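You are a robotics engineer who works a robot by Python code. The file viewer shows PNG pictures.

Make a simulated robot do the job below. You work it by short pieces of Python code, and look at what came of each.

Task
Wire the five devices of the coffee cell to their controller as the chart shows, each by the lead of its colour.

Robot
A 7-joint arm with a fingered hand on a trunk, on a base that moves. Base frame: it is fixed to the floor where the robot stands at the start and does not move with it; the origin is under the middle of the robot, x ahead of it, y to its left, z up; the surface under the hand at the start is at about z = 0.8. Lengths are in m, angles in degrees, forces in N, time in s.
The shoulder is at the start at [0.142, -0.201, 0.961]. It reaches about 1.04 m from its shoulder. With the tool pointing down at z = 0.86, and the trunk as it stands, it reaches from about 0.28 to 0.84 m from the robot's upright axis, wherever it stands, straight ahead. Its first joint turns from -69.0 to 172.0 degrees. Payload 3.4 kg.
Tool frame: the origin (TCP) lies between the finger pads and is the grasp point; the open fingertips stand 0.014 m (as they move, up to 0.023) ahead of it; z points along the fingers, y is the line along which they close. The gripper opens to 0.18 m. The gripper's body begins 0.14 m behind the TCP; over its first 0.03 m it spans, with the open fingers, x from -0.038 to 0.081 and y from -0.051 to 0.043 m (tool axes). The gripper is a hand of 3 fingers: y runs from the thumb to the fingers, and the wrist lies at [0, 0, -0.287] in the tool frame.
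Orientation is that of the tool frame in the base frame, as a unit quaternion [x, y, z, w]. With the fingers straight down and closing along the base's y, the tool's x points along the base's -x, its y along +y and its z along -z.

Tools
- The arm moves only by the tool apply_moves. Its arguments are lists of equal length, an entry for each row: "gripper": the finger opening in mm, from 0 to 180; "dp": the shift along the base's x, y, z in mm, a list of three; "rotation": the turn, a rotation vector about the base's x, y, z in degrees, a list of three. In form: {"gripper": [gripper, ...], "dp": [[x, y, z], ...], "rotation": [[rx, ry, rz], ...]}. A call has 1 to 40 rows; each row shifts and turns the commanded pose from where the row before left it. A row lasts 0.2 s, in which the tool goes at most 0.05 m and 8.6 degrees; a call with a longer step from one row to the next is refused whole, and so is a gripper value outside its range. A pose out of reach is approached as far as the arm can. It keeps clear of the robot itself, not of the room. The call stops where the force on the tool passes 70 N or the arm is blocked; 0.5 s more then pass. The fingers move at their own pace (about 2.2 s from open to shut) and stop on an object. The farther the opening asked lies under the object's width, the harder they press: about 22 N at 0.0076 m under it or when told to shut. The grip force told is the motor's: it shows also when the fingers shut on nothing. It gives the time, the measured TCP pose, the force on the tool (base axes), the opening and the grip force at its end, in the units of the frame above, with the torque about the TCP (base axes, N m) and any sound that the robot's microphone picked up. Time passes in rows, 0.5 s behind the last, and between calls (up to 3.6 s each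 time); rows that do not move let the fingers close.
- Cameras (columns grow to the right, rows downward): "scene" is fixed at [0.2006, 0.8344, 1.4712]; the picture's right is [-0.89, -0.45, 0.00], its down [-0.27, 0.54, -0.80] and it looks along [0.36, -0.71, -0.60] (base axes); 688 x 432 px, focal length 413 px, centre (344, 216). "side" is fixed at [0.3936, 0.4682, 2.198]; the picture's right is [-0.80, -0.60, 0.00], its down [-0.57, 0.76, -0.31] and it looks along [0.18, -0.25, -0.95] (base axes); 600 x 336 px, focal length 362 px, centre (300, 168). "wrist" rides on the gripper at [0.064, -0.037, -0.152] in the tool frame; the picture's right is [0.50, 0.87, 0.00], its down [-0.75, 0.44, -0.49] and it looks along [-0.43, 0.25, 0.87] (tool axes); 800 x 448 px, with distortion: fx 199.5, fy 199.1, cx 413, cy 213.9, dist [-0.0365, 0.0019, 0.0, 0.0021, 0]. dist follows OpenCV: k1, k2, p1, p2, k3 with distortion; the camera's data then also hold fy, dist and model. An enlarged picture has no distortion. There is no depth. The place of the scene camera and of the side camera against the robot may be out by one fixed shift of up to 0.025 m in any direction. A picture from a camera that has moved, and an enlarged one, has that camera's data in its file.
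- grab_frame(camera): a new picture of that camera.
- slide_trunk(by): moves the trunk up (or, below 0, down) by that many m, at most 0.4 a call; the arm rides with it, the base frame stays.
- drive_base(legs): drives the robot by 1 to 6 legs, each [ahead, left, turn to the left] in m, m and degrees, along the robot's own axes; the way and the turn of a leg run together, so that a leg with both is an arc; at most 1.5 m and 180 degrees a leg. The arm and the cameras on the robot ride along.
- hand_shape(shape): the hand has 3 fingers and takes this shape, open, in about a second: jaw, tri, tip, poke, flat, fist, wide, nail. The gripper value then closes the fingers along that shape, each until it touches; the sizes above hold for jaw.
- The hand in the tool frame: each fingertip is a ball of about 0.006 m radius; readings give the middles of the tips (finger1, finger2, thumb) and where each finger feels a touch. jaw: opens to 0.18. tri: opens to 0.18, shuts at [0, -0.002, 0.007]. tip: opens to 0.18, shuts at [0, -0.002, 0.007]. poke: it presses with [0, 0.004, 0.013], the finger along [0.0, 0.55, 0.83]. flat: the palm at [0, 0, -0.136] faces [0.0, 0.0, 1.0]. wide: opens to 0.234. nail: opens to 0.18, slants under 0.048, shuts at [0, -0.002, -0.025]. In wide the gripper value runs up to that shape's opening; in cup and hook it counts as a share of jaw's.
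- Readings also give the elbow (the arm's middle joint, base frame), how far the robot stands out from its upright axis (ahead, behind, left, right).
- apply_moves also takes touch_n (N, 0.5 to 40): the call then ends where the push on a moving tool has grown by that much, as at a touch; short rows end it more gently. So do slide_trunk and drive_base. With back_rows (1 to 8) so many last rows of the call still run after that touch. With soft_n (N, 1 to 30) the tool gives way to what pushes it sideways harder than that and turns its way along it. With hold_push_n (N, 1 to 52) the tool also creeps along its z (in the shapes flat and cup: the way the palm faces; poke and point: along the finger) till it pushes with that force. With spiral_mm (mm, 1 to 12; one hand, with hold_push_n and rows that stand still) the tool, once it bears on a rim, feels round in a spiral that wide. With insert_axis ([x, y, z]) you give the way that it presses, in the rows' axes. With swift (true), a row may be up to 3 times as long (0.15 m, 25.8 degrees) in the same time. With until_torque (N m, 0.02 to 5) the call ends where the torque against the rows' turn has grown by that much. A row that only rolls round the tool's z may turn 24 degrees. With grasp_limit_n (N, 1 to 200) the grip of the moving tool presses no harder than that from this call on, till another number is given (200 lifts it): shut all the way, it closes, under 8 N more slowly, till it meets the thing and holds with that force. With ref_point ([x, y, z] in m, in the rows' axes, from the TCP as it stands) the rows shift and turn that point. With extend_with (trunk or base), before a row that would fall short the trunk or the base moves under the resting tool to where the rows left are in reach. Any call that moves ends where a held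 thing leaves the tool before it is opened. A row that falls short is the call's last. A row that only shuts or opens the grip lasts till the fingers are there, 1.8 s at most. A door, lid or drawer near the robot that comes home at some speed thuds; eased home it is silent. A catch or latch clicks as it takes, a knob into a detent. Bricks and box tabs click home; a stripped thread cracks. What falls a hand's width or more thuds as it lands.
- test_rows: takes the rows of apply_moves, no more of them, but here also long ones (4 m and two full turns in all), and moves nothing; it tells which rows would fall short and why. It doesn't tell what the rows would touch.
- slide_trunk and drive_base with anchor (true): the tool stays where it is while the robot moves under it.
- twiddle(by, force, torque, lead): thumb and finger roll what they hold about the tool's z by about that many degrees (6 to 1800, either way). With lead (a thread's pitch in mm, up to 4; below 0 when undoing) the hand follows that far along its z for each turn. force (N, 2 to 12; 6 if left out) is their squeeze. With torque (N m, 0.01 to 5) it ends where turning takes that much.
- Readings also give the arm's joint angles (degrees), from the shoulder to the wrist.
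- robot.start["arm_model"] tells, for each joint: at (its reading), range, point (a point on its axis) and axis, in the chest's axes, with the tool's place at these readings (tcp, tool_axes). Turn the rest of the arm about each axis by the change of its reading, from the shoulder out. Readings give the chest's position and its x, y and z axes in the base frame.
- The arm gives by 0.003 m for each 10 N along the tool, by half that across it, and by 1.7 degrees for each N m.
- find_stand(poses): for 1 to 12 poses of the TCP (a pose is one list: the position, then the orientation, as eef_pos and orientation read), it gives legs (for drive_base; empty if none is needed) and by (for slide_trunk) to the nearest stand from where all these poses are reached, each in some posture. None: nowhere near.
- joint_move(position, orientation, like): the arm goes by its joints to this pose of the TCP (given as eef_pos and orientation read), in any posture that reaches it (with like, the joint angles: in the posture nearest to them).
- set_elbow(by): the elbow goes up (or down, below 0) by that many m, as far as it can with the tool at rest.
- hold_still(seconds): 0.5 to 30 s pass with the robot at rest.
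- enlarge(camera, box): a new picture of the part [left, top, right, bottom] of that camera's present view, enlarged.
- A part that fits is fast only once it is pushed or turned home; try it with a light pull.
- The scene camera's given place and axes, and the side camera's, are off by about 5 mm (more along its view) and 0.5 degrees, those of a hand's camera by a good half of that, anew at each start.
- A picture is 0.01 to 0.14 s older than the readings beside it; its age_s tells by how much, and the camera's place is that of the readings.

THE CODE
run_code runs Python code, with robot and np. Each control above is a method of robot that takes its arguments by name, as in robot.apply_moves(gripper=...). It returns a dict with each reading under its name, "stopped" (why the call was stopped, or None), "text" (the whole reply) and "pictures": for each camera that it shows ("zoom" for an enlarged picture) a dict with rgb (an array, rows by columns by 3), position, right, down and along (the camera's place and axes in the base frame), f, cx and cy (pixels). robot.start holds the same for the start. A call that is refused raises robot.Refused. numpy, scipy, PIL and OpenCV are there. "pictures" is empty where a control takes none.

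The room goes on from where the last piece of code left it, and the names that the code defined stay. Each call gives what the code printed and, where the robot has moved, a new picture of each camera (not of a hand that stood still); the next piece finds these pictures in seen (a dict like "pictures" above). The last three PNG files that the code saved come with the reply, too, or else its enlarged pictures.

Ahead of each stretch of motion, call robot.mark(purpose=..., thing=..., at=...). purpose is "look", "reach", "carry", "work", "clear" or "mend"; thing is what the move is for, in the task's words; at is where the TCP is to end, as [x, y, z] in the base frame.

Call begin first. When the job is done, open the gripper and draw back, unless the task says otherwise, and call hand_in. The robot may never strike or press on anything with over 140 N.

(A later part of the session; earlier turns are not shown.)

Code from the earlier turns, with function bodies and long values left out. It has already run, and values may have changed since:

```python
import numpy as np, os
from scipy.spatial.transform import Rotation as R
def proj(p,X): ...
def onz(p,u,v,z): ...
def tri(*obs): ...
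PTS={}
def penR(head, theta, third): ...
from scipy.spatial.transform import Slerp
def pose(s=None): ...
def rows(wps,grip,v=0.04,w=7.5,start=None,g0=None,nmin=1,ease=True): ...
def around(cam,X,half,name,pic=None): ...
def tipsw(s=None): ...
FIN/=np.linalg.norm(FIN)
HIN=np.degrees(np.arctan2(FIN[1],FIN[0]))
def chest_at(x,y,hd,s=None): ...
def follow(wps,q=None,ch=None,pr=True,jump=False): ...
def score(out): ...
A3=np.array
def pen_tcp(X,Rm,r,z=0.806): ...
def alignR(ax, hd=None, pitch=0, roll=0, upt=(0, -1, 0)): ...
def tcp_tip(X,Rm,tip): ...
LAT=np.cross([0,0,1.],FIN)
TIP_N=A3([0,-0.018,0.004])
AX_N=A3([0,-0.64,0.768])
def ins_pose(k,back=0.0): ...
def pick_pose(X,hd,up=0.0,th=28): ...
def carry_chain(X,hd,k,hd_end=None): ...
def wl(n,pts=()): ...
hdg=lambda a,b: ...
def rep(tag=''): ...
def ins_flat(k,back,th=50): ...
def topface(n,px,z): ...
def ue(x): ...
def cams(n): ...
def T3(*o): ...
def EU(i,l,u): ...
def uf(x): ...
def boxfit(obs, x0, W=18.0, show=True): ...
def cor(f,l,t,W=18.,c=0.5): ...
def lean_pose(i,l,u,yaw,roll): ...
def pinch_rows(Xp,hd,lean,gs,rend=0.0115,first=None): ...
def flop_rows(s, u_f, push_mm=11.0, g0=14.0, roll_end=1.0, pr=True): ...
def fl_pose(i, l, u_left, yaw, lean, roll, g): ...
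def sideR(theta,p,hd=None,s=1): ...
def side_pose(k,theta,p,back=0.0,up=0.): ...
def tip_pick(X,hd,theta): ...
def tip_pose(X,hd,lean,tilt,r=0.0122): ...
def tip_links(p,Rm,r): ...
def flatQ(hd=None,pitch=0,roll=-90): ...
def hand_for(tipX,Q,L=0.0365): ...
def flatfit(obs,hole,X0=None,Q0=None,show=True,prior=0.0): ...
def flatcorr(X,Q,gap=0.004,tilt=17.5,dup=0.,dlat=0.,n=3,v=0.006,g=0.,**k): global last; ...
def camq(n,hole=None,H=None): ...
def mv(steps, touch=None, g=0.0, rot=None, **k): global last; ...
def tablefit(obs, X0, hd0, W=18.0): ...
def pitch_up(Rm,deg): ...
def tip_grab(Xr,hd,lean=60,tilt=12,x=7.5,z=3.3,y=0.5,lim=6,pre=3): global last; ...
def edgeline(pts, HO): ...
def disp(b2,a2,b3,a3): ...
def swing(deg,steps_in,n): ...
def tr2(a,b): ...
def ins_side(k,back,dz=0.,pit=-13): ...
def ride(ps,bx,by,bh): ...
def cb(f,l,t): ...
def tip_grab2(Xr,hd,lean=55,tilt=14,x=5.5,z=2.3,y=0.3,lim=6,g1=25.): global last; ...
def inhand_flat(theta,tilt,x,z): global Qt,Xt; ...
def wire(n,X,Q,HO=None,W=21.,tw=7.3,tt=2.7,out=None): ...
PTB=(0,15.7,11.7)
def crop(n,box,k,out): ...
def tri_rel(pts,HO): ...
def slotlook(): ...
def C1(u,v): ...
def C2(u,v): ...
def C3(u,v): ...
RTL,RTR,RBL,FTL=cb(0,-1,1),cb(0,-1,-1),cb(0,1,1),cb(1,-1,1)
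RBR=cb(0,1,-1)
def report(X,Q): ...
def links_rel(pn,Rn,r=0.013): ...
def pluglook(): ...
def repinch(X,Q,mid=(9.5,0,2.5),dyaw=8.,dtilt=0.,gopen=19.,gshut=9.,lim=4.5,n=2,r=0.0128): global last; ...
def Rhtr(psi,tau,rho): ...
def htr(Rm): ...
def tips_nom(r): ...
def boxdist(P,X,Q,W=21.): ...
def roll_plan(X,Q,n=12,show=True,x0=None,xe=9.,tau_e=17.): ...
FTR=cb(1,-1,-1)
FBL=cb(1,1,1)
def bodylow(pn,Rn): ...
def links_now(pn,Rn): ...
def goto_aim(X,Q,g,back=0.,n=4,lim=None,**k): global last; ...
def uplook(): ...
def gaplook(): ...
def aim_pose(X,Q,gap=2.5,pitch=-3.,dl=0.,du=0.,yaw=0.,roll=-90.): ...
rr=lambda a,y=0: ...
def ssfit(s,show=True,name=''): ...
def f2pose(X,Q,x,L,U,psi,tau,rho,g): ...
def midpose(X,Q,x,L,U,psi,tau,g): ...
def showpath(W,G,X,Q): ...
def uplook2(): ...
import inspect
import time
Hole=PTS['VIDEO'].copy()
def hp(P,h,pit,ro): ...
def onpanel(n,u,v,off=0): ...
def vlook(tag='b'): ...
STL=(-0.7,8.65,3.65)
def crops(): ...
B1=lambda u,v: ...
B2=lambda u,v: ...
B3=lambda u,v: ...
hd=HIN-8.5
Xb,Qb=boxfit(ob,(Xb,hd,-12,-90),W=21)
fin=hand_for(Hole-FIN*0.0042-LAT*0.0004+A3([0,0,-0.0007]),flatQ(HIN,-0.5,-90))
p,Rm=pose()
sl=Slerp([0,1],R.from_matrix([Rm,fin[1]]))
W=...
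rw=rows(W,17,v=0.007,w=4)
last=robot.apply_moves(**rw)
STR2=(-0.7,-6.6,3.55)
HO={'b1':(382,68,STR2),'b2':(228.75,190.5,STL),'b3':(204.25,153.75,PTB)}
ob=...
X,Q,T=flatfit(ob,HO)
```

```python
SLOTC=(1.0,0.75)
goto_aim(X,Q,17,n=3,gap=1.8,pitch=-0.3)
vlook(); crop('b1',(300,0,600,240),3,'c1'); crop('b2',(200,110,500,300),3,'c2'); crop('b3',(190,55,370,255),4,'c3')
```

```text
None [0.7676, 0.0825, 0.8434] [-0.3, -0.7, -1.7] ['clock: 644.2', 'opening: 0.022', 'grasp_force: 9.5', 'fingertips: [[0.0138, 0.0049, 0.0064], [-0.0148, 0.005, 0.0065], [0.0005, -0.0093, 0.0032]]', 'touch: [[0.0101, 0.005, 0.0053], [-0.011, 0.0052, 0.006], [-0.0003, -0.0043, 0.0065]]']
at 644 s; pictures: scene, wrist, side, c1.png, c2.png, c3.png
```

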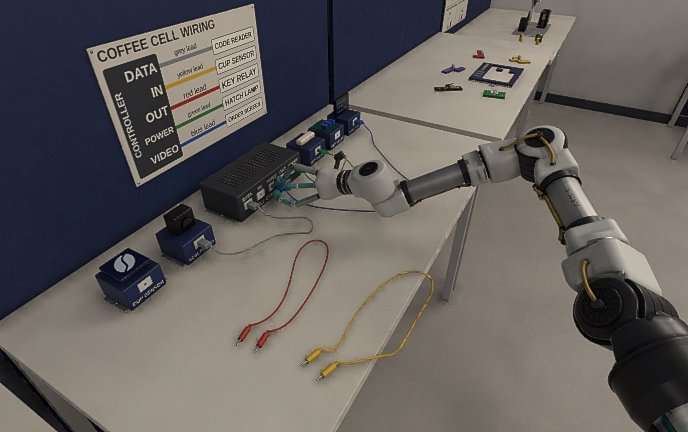

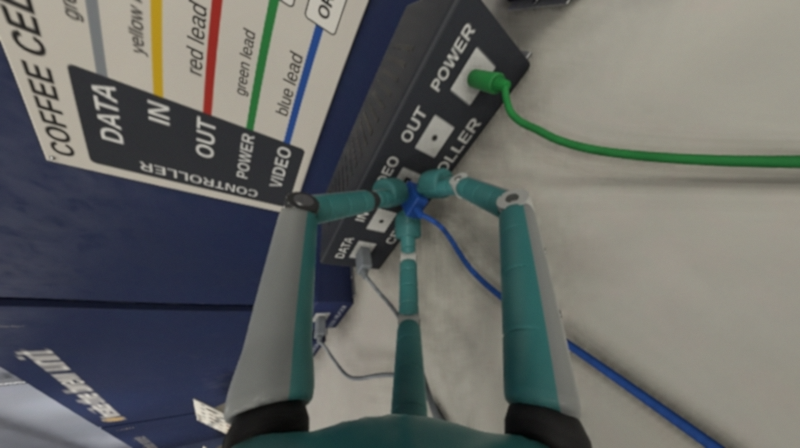

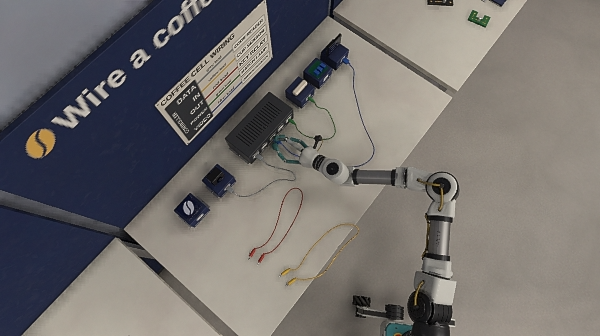

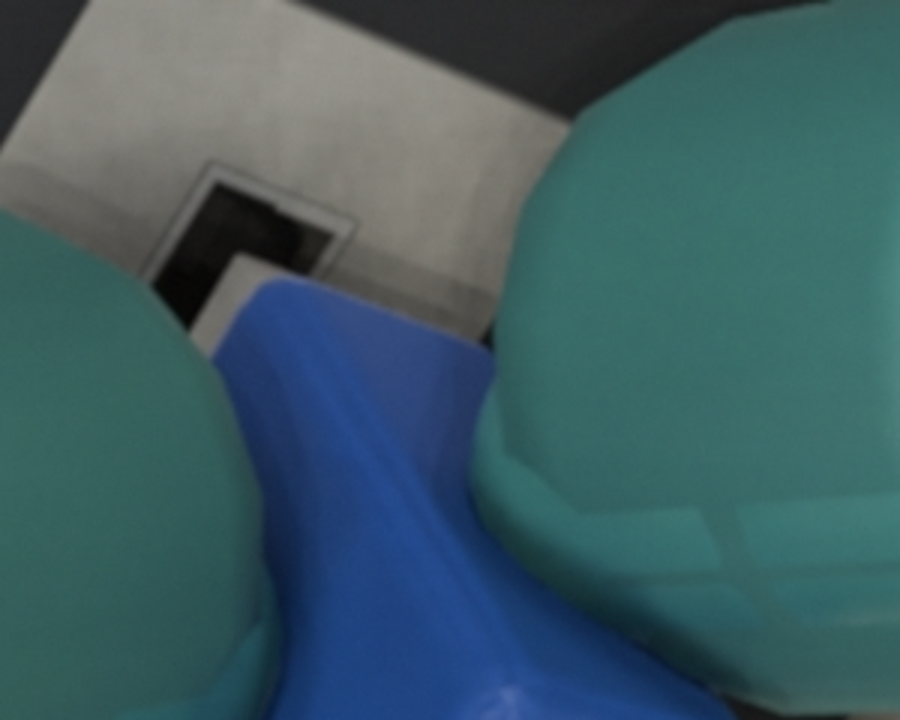

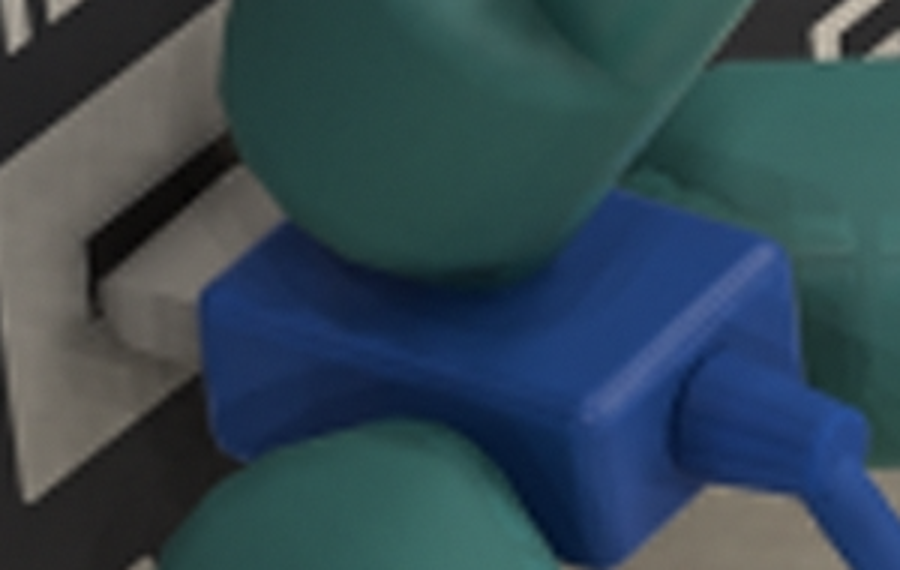

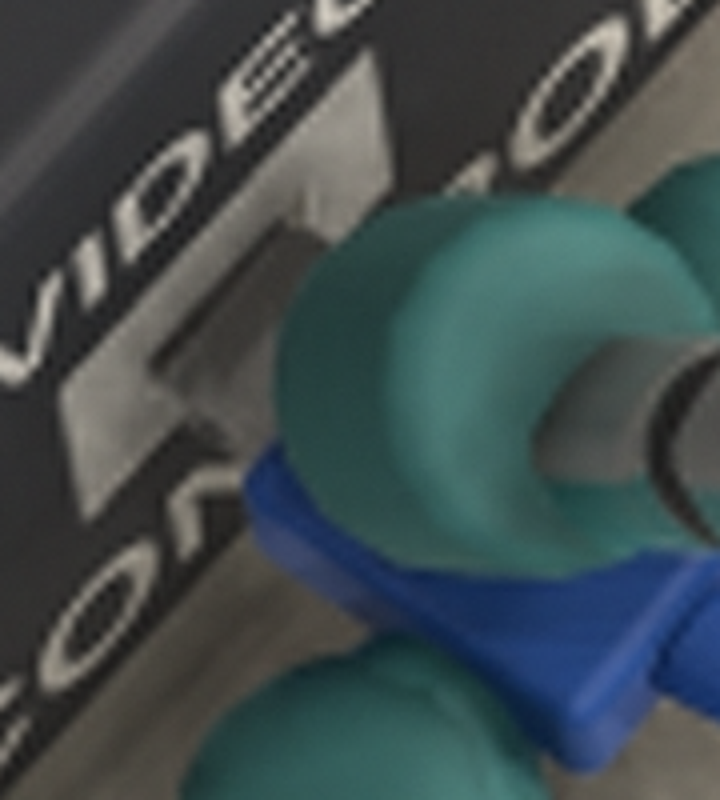

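```python
B1=lambda u,v:(300+u/3,v/3)
HO={'b1':(*B1(219,180),STR2),'b2':(228.75,190.5,STL),'b3':(204.25,153.75,PTB)}
ob=[('b1',*B1(278,285),FTR),('b1',*B1(503,698),RTR),
('b2',*B2(207,297),FTL),('b2',*B2(590,413),RTL),('b2',*B2(607,562),RBL),('b2',*B2(773,247),RTR),('b2',*B2(224,447),FBL),
('b3',*B3(250,483),FTL),('b3',*B3(567,715),RTL),('b3',*B3(585,765),RBL),('b3',*B3(263,540),FBL)]
X,Q,T=flatfit(ob,HO)
print('tongue top-right corner on panel (b1)',onpanel('b1',*B1(240,255),-1.5),' top-left (b2)',onpanel('b2',*B2(100,287),-1.5))
for off in (-1,-2,-3): print(off,onpanel('b1',*B1(240,255),off),onpanel('b2',*B2(100,287),off),onpanel('b3',*B3(160,378),off),onpanel('b3',*B3(290,228),off))
```

```text
tip in,left,up [-1.1  1.4  0.1] yaw 1.4 pitch -0.6 roll -91.0 rms 0.38 | moved in hand [-1.6  3.2  0.9] [-0.5  2.1 -0.2]
res [0.9 1.  0.2 0.6 0.6 0.8 0.7 0.6 0.7 0.9 0.4]
tongue top-right corner on panel (b1) [-4.4  1.5]  top-left (b2) [8.9 0.9]
-1 [-4.2  1.2] [8.3 0.5] [8.1 1.7] [-4.7  2.5]
-2 [-4.6  1.8] [9.4 1.4] [8.9 4.7] [-3.9  5.6]
-3 [-5.   2.3] [10.6  2.4] [9.7 7.8] [-3.   8.6]
at 644 s; pictures: none, as the robot has not moved
```

```python
robot.mark(purpose="work",thing="press the blue plug into VIDEO",at=[float(x) for x in pose()[0]+FIN*0.009])
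mv([(0.0,-0.2,0.8),(0.6,0,0),(1,0,0),(1,0,0),(1,0,0),(1,0,0),(1,0,0),(1,0,0)],4.,g=17.,rot=[[0,0,-1.1]]+[[0,0,0]]*7)
vlook(); crop('b1',(300,0,600,240),3,'c1'); crop('b2',(200,110,500,320),3,'c2'); crop('b3',(190,55,370,255),4,'c3')
```

```text
moved in,left,up [2.8 0.6 0.4] F [-2.2, -0.7, -0.5] | stopped in row 8: the force on the tool changed by as much as was asked; the commanded pose now lies on the row's line, as far along as the tool got | ['grasp_force: 8.9', 'fingertips: [[0.0148, 0.0054, 0.0066], [-0.0146, 0.0049, 0.0057], [0.0005, -0.0093, 0.0032]]', 'touch: [[0.0109, 0.0058, 0.0061], [-0.0106, 0.0055, 0.0063], [-0.0004, -0.0036, 0.0064]]']
at 647 s; pictures: scene, wrist, side, c1.png, c2.png, c3.png
```

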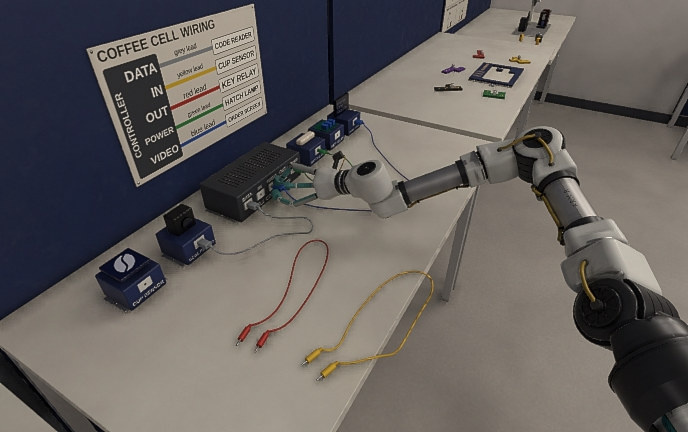

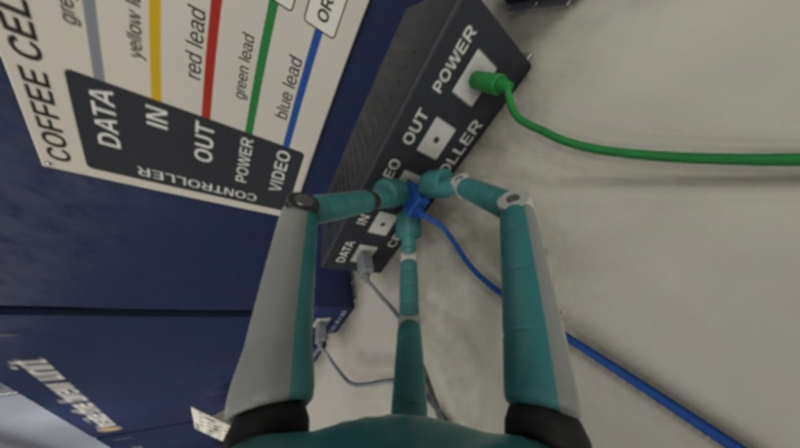

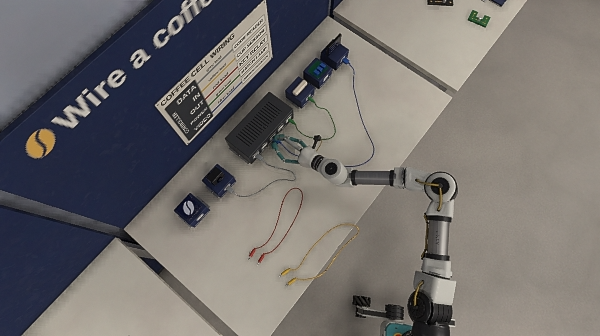

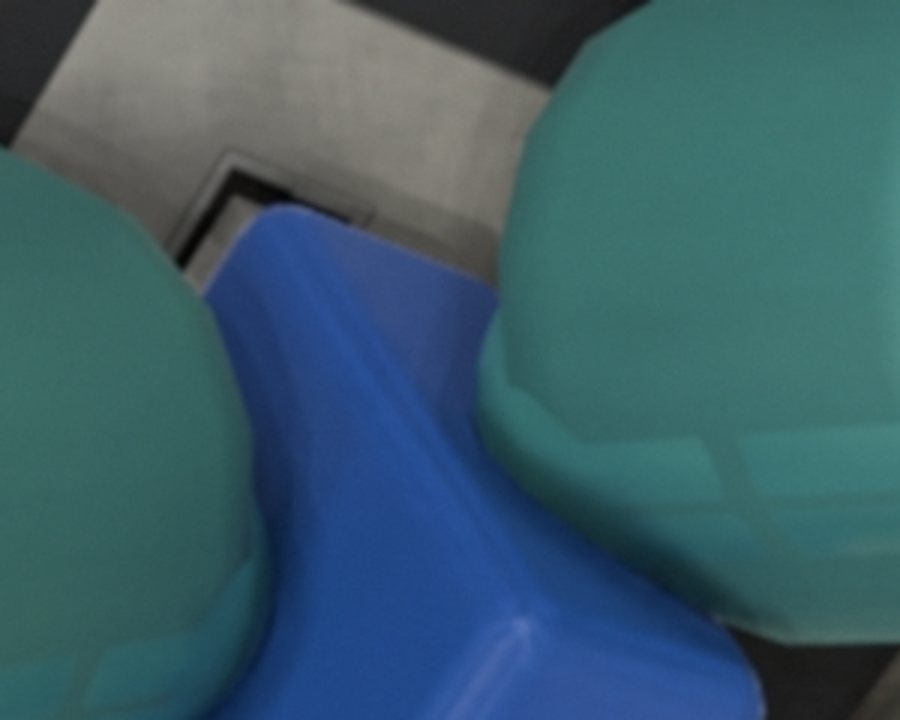

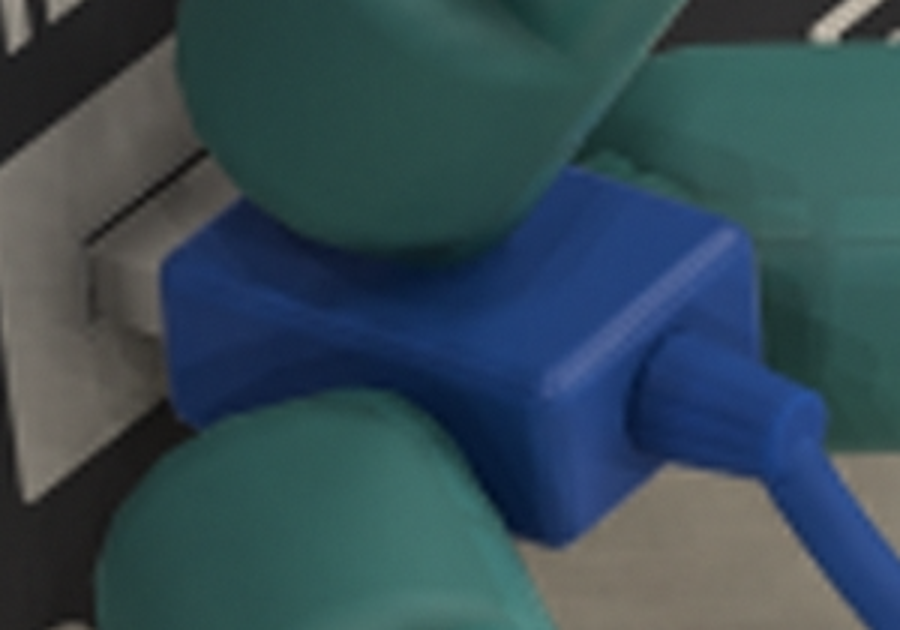

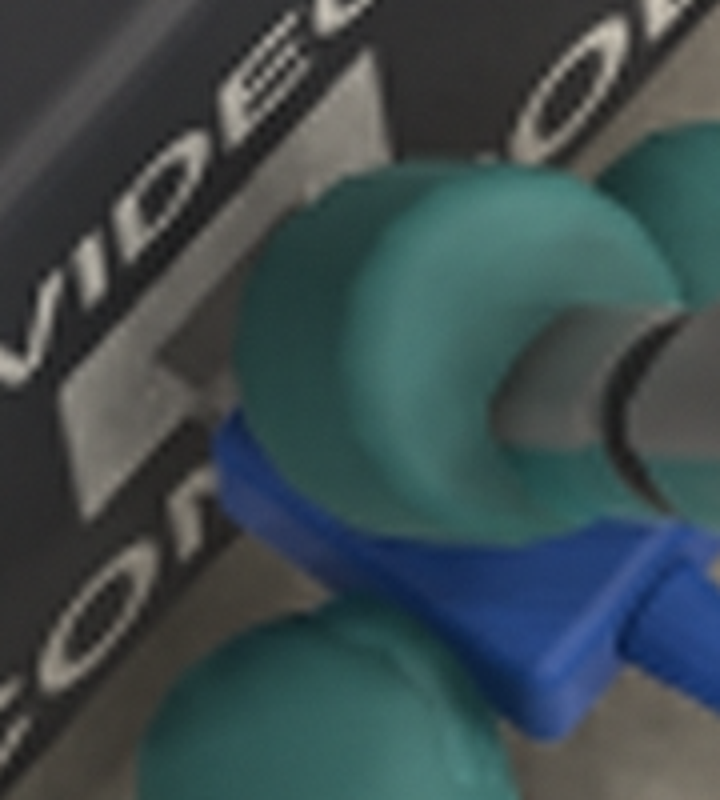

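```python
mv([(1.5,0,0)]*9,18,g=[17.,15.]+[13.]*7,grasp_limit_n=16)
print(last['text'])
vlook(); crop('b1',(300,0,600,240),3,'c1'); crop('b2',(170,90,500,320),3,'c2'); crop('b3',(190,55,370,255),4,'c3')
```

```text
moved in,left,up [ 8.9 -0.1  1.3] F [-13.9, 0.6, 1.3] | None | ['grasp_force: 16.3', 'fingertips: [[0.0143, 0.0061, 0.006], [-0.0148, 0.0064, 0.0053], [0.0003, -0.0057, 0.0035]]', 'touch: [[0.0117, 0.0064, 0.0066], [-0.011, 0.0061, 0.0041], [-0.0001, -0.0014, 0.0043]]', 'heard: snap']
clock: 648.8
eef_pos: [0.7793, 0.0825, 0.8451]
orientation: [-0.582, 0.584, -0.405, 0.396]
ft_force: [-13.9, 0.6, 1.3]
moment: [0.04, 0.09, -0.05]
opening: 0.0222
grasp_force: 16.3
shape: tip
fingertips: [[0.0143, 0.0061, 0.006], [-0.0148, 0.0064, 0.0053], [0.0003, -0.0057, 0.0035]]
touch: [[0.0117, 0.0064, 0.0066], [-0.011, 0.0061, 0.0041], [-0.0001, -0.0014, 0.0043]]
joint angles: [52.1, 101.8, -50.5, 97.1, 10.0, -26.8, -81.7]
elbow: [0.1763, -0.0494, 1.0252]
joints allow a turn about the tool's z of: [270.0, -210.0]
trunk travel left (down, up): [-0.08, 0.463]
robot x, y, heading: [-0.2233, 0.3916, 30.1]
stands out: [0.738, 0.279, 0.268, 0.803]
chest position: [-0.1199, 0.4511, 0.973]
chest axes: [[0.7901, 0.4599, -0.4053], [-0.5011, 0.8654, 0.0051], [0.353, 0.1991, 0.9142]]
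heard: snap
at 649 s; pictures: scene, wrist, side, c1.png, c2.png, c3.png
```

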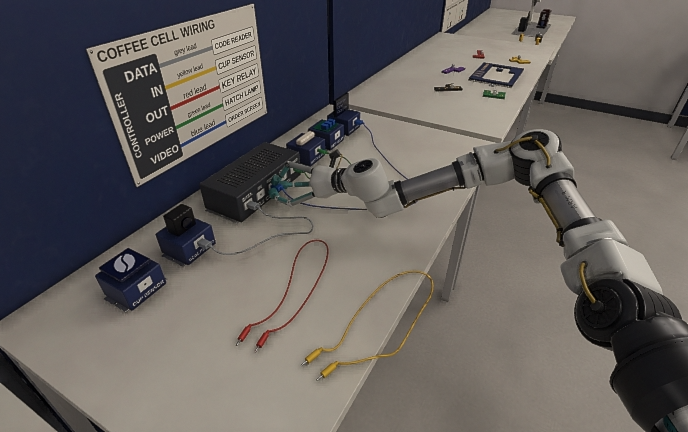

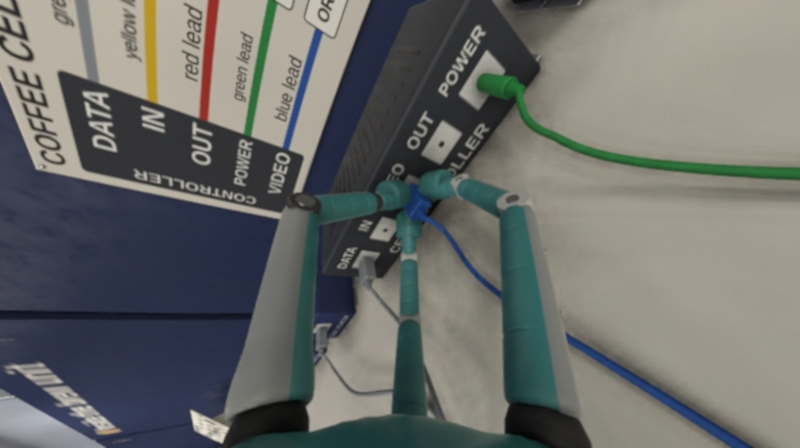

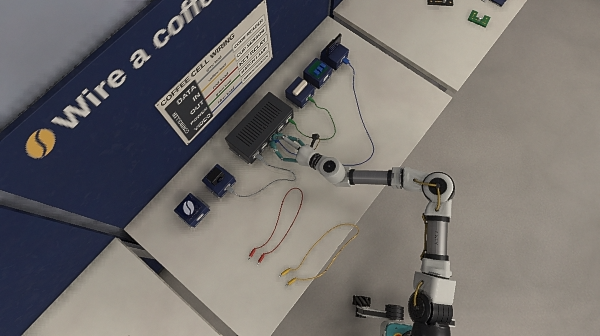

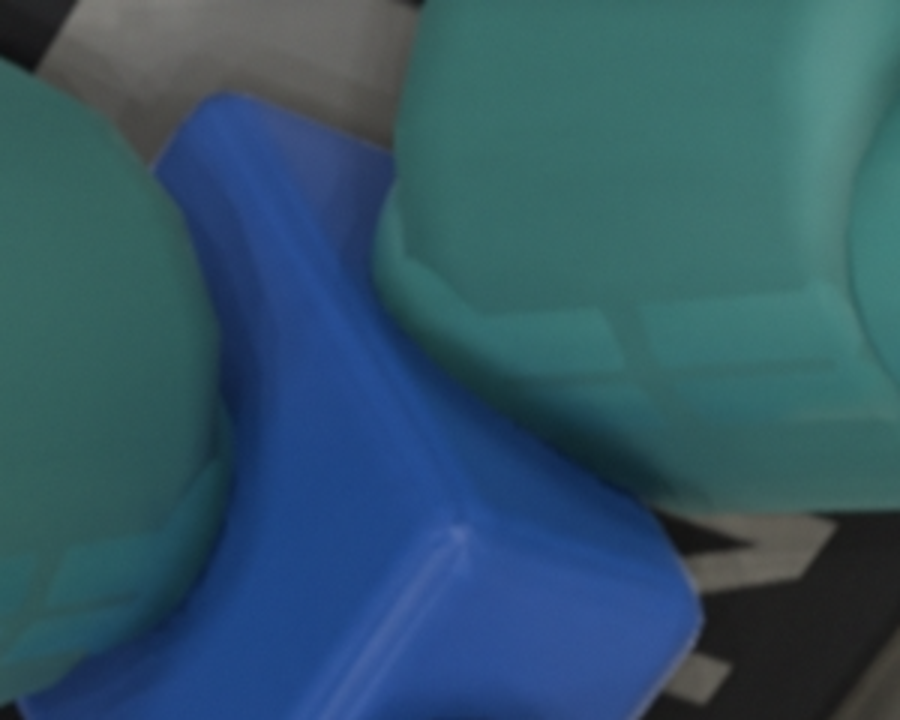

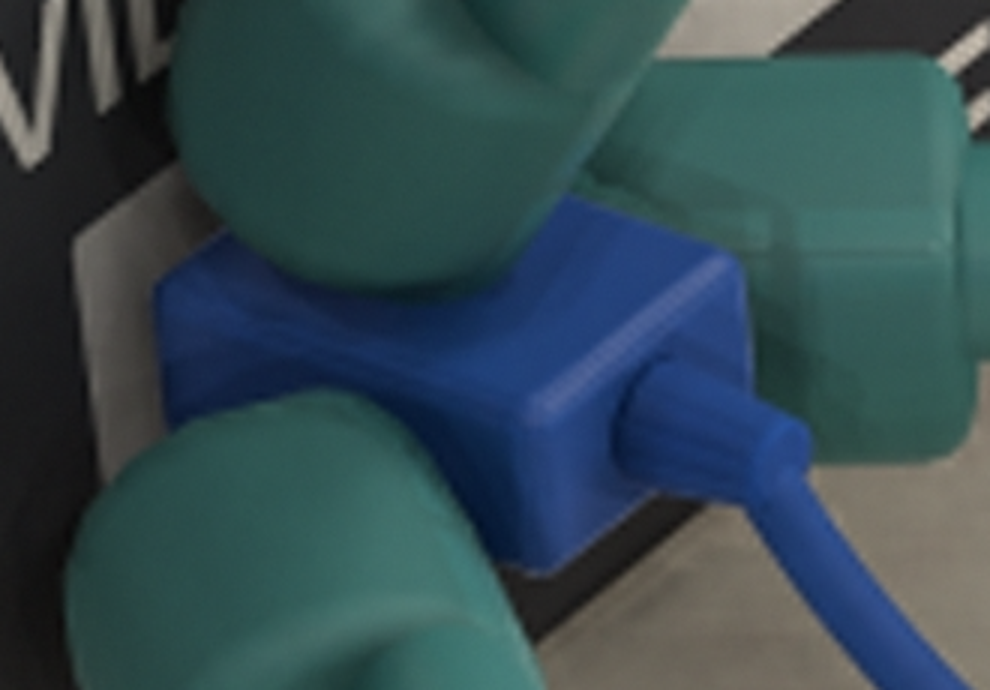

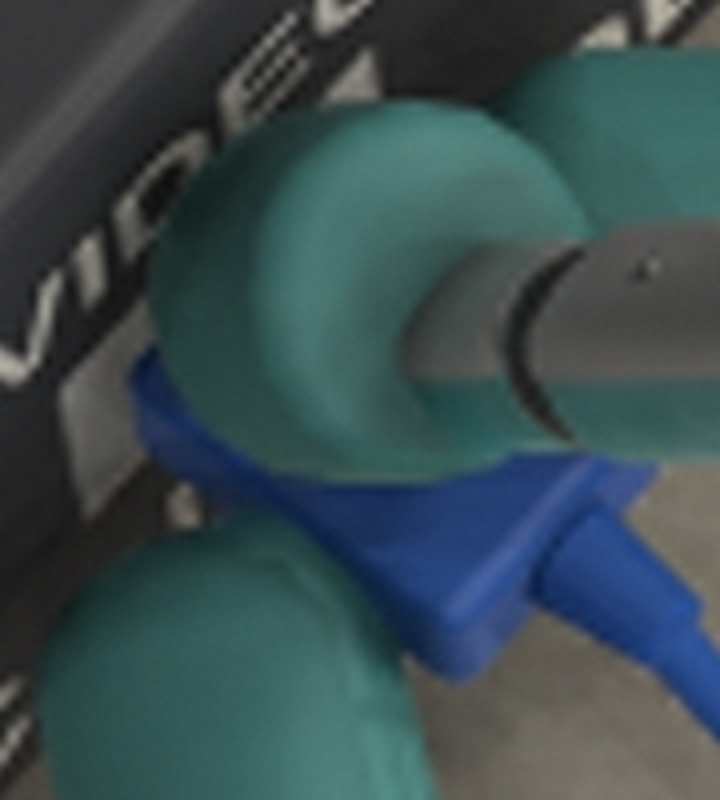

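```python
mv([(-2.5,0,0),(-2.5,0,0),(-2.0,0,0),(0,0,0),(0,0,0)],None,g=17.,grasp_limit_n=10)
around('scene',Hole-FIN*0.018,20,'b2'); crop('b2',(170,90,500,320),3,'c2')
```

```text
moved in,left,up [-1.8 -0.1  0.3] F [-0.4, 0.7, 0.5] | None | ['mean force: [-0.49, 0.95, 0.52]', 'grasp_force: 10.4', 'fingertips: [[0.0138, 0.0053, 0.0062], [-0.0153, 0.0046, 0.0047], [0.0, -0.0098, 0.0055]]', 'touch: [[0.01, 0.0053, 0.0064], [-0.0103, 0.0051, 0.0049], [0.0003, -0.0038, 0.0071]]']
at 650 s; pictures: scene, wrist, side, b2.png, c2.png
```

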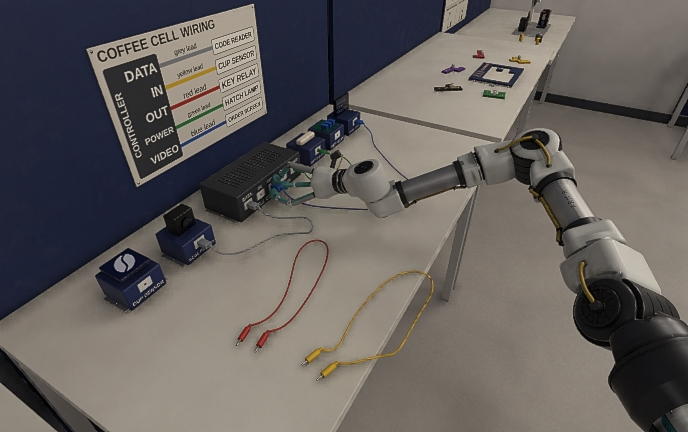

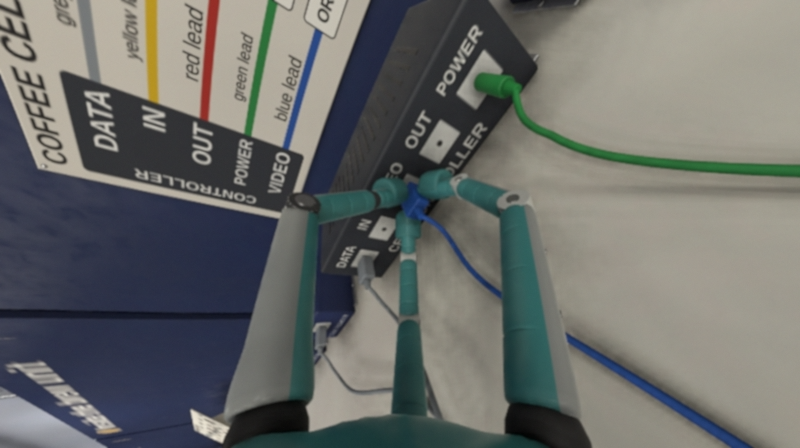

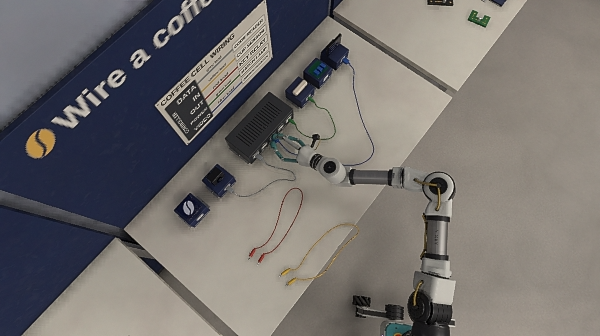

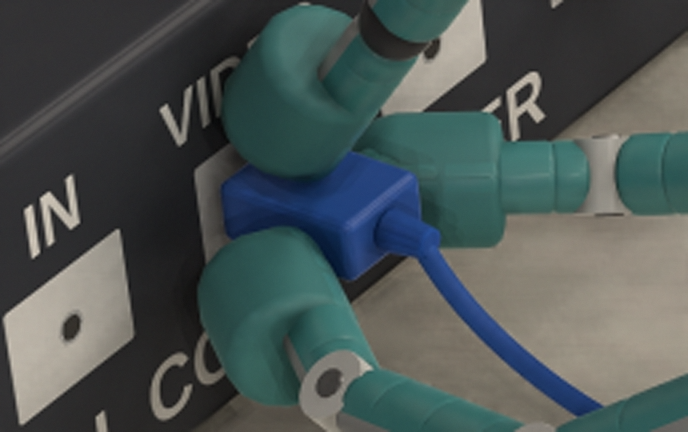

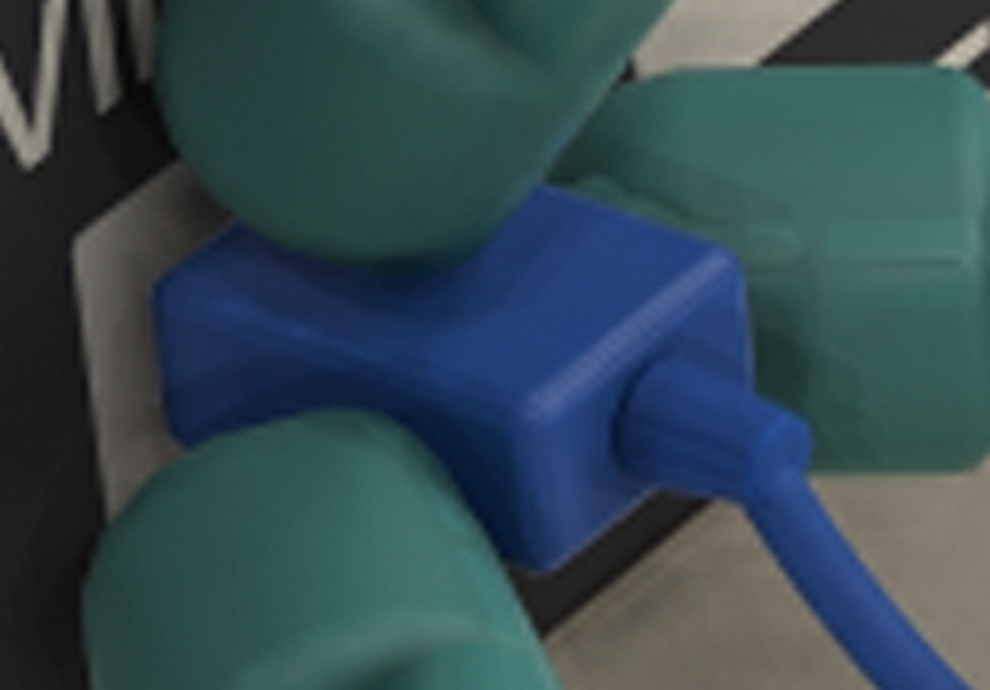

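```python
mv([(-1.9,0,0),(0,0,0),(0,0,0)],None,g=17.)
around('scene',Hole-FIN*0.018,20,'b2'); crop('b2',(170,90,500,320),3,'c2')
```

```text
moved in,left,up [-0.9  0.5 -0.4] F [3.8, 1.0, 1.4] | None | ['mean force: [3.51, 1.3, 0.54]', 'grasp_force: 10.1', 'fingertips: [[0.0138, 0.0053, 0.0062], [-0.0152, 0.0047, 0.0062], [-0.0008, -0.0095, 0.0048]]', 'touch: [[0.0108, 0.0045, 0.0061], [-0.0106, 0.0053, 0.0054], [-0.0001, -0.0044, 0.0058]]']
at 651 s; pictures: scene, wrist, side, b2.png, c2.png
```

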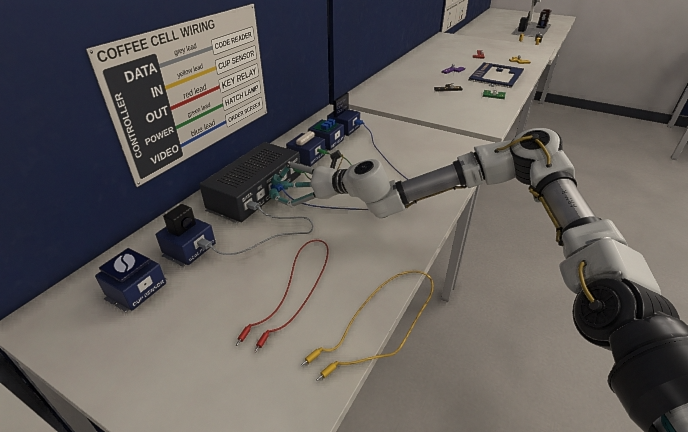

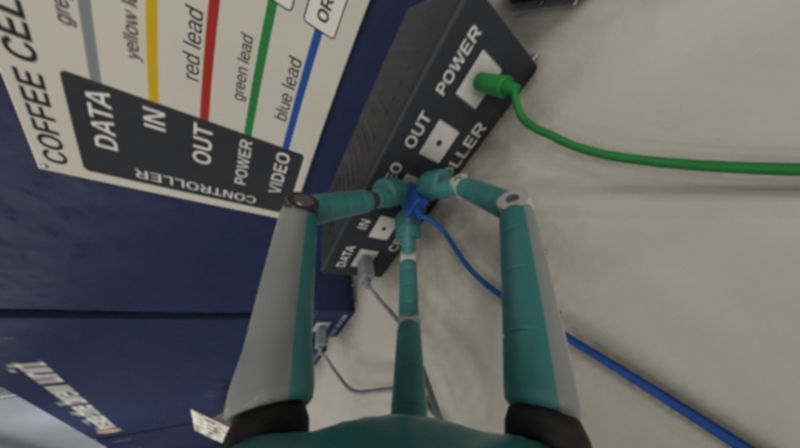

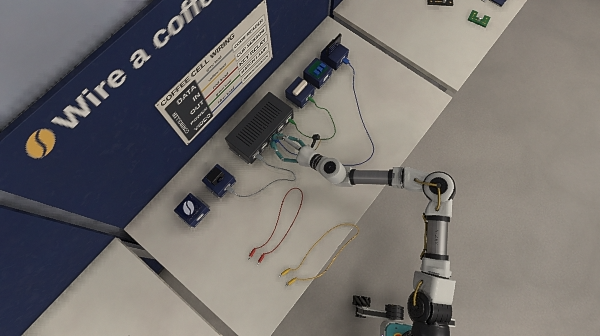

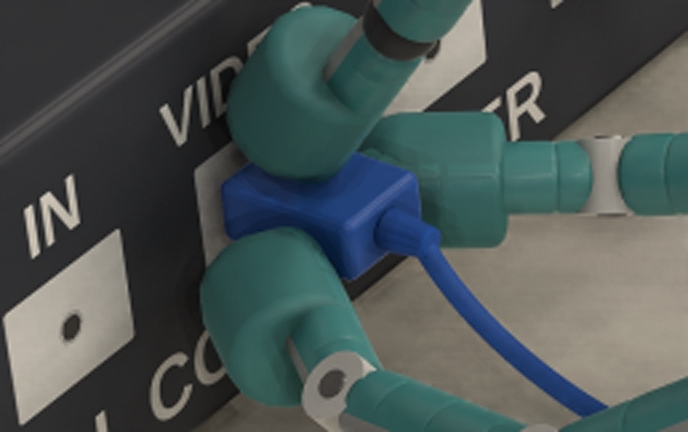

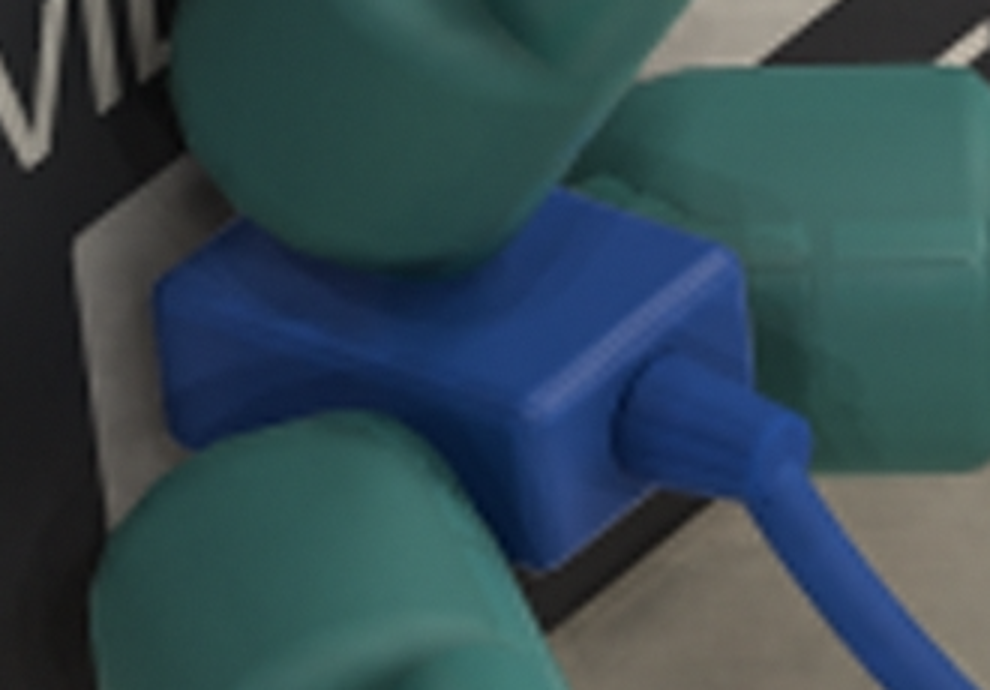

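```python
Xr=A3([0.56,0.49,0.806]); around('scene',Xr,36,'r2'); around('side',Xr,30,'r3')
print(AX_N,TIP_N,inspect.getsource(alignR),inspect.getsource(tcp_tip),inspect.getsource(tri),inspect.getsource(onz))
for k in ('R1t','R1c','R2t','R2c'): print(k,[proj(cams(n),PTS[k]).round() for n in ('r2','r3')])
XR1=PTS['R1t']+(PTS['R1c']-PTS['R1t'])*0.75; hR1=hdg(PTS['R1t'],PTS['R1c']); print(XR1,hR1)
p0,R0=pose()
o=follow([(p0-FIN*0.06+A3([0,0,0.09]),R0),(A3([0.64,0.3,0.93]),penR(50,45,'thumb')),pick_pose(XR1,hR1,0.04),pick_pose(XR1,hR1)])
qR1=o[-1][0]
```

```text
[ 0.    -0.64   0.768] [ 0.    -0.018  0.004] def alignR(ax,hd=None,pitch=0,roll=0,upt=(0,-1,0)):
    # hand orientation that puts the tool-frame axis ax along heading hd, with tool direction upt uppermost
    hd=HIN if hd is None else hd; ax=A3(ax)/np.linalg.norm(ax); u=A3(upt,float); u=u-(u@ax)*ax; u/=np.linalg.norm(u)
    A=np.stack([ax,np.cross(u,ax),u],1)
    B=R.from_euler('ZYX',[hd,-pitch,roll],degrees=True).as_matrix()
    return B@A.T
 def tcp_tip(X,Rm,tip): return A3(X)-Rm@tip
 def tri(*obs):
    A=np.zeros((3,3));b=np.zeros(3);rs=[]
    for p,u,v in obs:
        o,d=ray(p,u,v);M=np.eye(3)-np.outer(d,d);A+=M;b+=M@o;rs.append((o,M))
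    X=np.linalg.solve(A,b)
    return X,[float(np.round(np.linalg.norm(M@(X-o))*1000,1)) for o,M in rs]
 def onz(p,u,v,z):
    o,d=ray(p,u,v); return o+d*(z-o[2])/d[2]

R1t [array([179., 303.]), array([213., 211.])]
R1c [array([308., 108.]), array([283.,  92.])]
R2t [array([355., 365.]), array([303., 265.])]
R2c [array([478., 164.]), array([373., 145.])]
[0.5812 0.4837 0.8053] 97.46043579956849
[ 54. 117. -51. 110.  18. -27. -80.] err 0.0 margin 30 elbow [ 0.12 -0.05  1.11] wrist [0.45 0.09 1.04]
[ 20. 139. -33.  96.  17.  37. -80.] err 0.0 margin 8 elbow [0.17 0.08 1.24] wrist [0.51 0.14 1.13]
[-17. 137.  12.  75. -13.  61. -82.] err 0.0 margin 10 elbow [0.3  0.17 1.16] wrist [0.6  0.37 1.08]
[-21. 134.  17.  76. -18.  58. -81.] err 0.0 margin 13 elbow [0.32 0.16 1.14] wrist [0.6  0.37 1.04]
at 651 s; pictures: r2.png, r3.png
```

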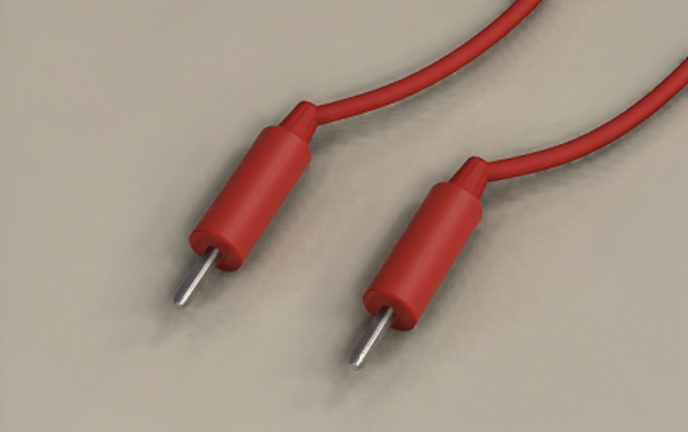

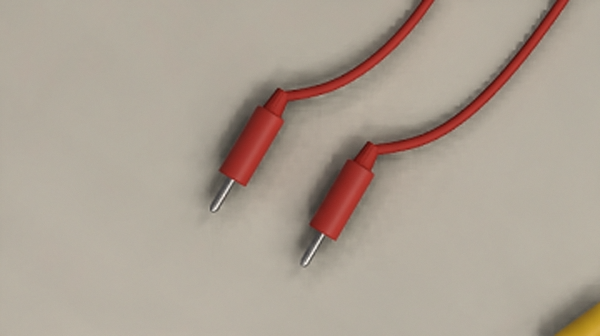

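```python
P={}
for k,(a,b) in dict(t=((178,305),(213,211)),f=((216,250),(234,178)),r=((286,143),(270,114)),c=((308,107),(282,91))).items():
    P[k],e=tri((cams('r2'),*a),(cams('r3'),*b)); print(k,P[k].round(4),e,round(np.linalg.norm(P[k]-P['t'])*1000,1))
print('dia',np.linalg.norm(onz(cams('r3'),233,141,0.8057)-onz(cams('r3'),260,158,0.8057))*1000)
t0=time.time(); res=[]
XR2=A3([0.55,0.31,0.805])
ch0=carry_chain(XR1,hR1,'RELAY')
for hd_ in (0,10,20,30):
  for x in (-0.24,-0.16,-0.08):
    for y in (0.0,0.08,0.16,0.24,0.32):
        ch=chest_at(x,y,hd_)
        o1=follow([(A3([0.6,0.1,0.93]),penR(45,38,'thumb')),ins_pose('RELAY',0.04),ins_pose('RELAY',0),ins_pose('RELAY',0.06),(A3([0.6,0.1,0.93]),penR(50,38,'thumb')),pick_pose(XR2,100,0.04)]+carry_chain(XR2,100,'OUT'),qR1,ch,False,True)
        res.append((round(score(o1)),x,y,hd_,o1[2][0].round(),o1[6][0].round(),o1[-1][0].round()))
res.sort(key=lambda r:-r[0])
for r in res[:12]: print(r)
print(time.time()-t0)
```

```text
t [0.5765 0.5212 0.8046] [0.2, 0.2] 0.0
f [0.5779 0.5072 0.8044] [0.4, 0.4] 14.0
r [0.5815 0.4805 0.8054] [0.0, 0.0] 41.0
c [0.5832 0.4711 0.8054] [0.1, 0.1] 50.5
dia 12.156805197783147
(23, -0.08, 0.08, 30, array([ 77., 115., -59.,  98., -99.,  39.,  31.]), array([ 97.,  48., -56.,  96., -87.,  87., -25.]), array([ 104.,   75.,  -64.,  108., -132.,   82.,   62.]))
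(21, -0.08, 0.16, 10, array([  2., 106.,  16.,  87., -93.,  36.,  24.]), array([104.,  30., -66.,  88., -84.,  85., -33.]), array([ 114.,   54.,  -77.,   99., -130.,   75.,   58.]))
(21, -0.08, 0.16, 20, array([ 61., 105., -42.,  89., -92.,  38.,  19.]), array([ 98.,  44., -58.,  96., -85.,  88., -31.]), array([ 106.,   70.,  -67.,  105., -130.,   77.,   56.]))
(21, -0.08, 0.16, 30, array([ 86., 117., -70.,  89., -86.,  36.,  11.]), array([ 94.,  60., -54., 102., -82.,  86., -30.]), array([  95.,   86.,  -57.,  109., -127.,   74.,   56.]))
(20, -0.16, 0.32, 20, array([ 62.,  80., -13.,  45., -95.,  56., -25.]), array([-21., 125.,  31.,  90., -36.,  61., -73.]), array([ -6., 118.,  14.,  82., -94.,  32.,  42.]))
(20, -0.08, 0.24, 20, array([ 68., 106., -53.,  79., -75.,  34.,  -3.]), array([ 93.,  54., -52., 100., -82.,  90., -36.]), array([  96.,   79.,  -57.,  104., -126.,   71.,   47.]))
(20, -0.24, 0.24, 30, array([  65.,   80.,  -10.,   36., -102.,   55.,  -24.]), array([-25., 125.,  30.,  76., -33.,  64., -75.]), array([-10., 120.,  11.,  69., -87.,  31.,  39.]))
(20, -0.08, 0.24, 30, array([ 96., 116., -78.,  77., -75.,  38.,  -9.]), array([ 93.,  74., -56., 106., -74.,  83., -38.]), array([  91.,   97.,  -56.,  106., -120.,   63.,   49.]))
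(20, -0.08, 0.32, 30, array([104., 113., -83.,  62., -65.,  43., -27.]), array([ 93.,  86., -60., 107., -67.,  81., -49.]), array([  88.,  106.,  -59.,  101., -111.,   52.,   39.]))
(19, -0.08, 0.08, 20, array([  56.,  100.,  -29.,   98., -107.,   48.,   35.]), array([103.,  34., -63.,  88., -87.,  85., -27.]), array([ 114.,   59.,  -76.,  103., -132.,   81.,   64.]))
(18, -0.08, 0.32, 20, array([ 75., 104., -61.,  66., -62.,  37., -23.]), array([ 86.,  64., -45., 103., -77.,  92., -44.]), array([  85.,   87.,  -49.,  100., -119.,   62.,   39.]))
(18, -0.16, 0.16, 30, array([ 64., 108., -52.,  73., -77.,  33.,   4.]), array([ 93.,  54., -49.,  86., -85.,  92., -41.]), array([  96.,   78.,  -56.,   93., -129.,   70.,   47.]))
14.951385259628296
at 651 s; pictures: none, as the robot has not moved
```

```python
robot.mark(purpose="clear",thing="blue plug in VIDEO",at=[0.73,0.09,0.92])
p0,R0=pose(); a=p0+FIN*0.0015
r1=dict(gripper=[27.,34.,34.],dp=[list(FIN*1.0),list(FIN*0.5-FIN*0.0),[0,0,0]],rotation=[[0,0,0]]*3)
r1=dict(gripper=[24.,32.,32.],dp=[list(FIN*0.8),list(-FIN*1.5),list(-FIN*2.5+A3([0,0,2]))],rotation=[[0,0,0]]*3); a=p0+np.sum(r1['dp'],0)/1000
F=P['f']; B=P['c']; fv=F-B; fv[2]=0; fv/=np.linalg.norm(fv); hR1=hdg(P['t'],P['c'])
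Rp=penR(hR1,28,'thumb'); hovR=(pen_tcp(F-fv*0.026,Rp,0.0205,0.808)+A3([0,0,0.018]),Rp)
via=(hovR[0]+A3([0.02,-0.05,0.115]),penR(hR1-14,32,'thumb'))
r2=rows([(a-FIN*0.012+A3([0,0,0.022]),R0),(a-FIN*0.04+LAT*0.012+A3([0,0,0.065]),penR(4,64,'thumb')),(A3([0.665,0.25,0.94]),penR(42,47,'thumb')),via],32,v=0.036,w=7.5,start=(a,R0))
rw={k:r1[k]+r2[k] for k in r1}; print(len(rw['dp']),robot.test_rows(**rw)['text'])
n1=9
last=robot.apply_moves(**{k:v[:n1] for k,v in rw.items()},grasp_limit_n=200) if False else None
last=robot.apply_moves(**rw,grasp_limit_n=200); rep('over red'); print(last['joint angles'])
robot.mark(purpose="reach",thing="first plug of the red lead",at=[float(x) for x in hovR[0]-A3([0,0,0.018])])
last=robot.hand_shape(shape='nail')
rw=rows([(hovR[0]+A3([0.003,-0.01,0.04]),Rp),hovR],28,v=0.013,w=3,nmin=11); print(len(rw['dp']))
last=robot.apply_moves(**rw); rep('hover'); print(last['joint angles'])
around('scene',PTS['VIDEO']-FIN*0.015,30,'v2'); wl('w1',[F,B])
```

```text
19 every row is in reach
fingertips at the last pose, as now bent (base frame): [[0.612, 0.449, 0.915], [0.583, 0.452, 0.915], [0.599, 0.461, 0.924]]
over red None [0.5981, 0.4505, 0.923] [-0.4, 0.3, -0.8] ['clock: 656.5', 'opening: 0.0325', 'grasp_force: 0.0', 'fingertips: [[0.0192, 0.0105, 0.0073], [-0.0206, 0.0103, 0.0071], [0.0002, -0.0213, 0.0069]]']
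[-1.5, 136.1, 2.0, 77.0, -9.8, 62.3, -73.3]
12
hover None [0.5787, 0.5018, 0.8091] [-0.6, -0.6, -0.2] ['clock: 660.3', 'opening: 0.0282', 'grasp_force: 0.1', 'fingertips: [[0.0169, 0.0105, -0.0254], [-0.0175, 0.0093, -0.0255], [0.0002, -0.0199, -0.0247]]']
[-17.9, 136.2, 12.6, 76.9, -14.9, 58.9, -82.0]
at 660 s; pictures: scene, wrist, side, v2.png, w1.png
```

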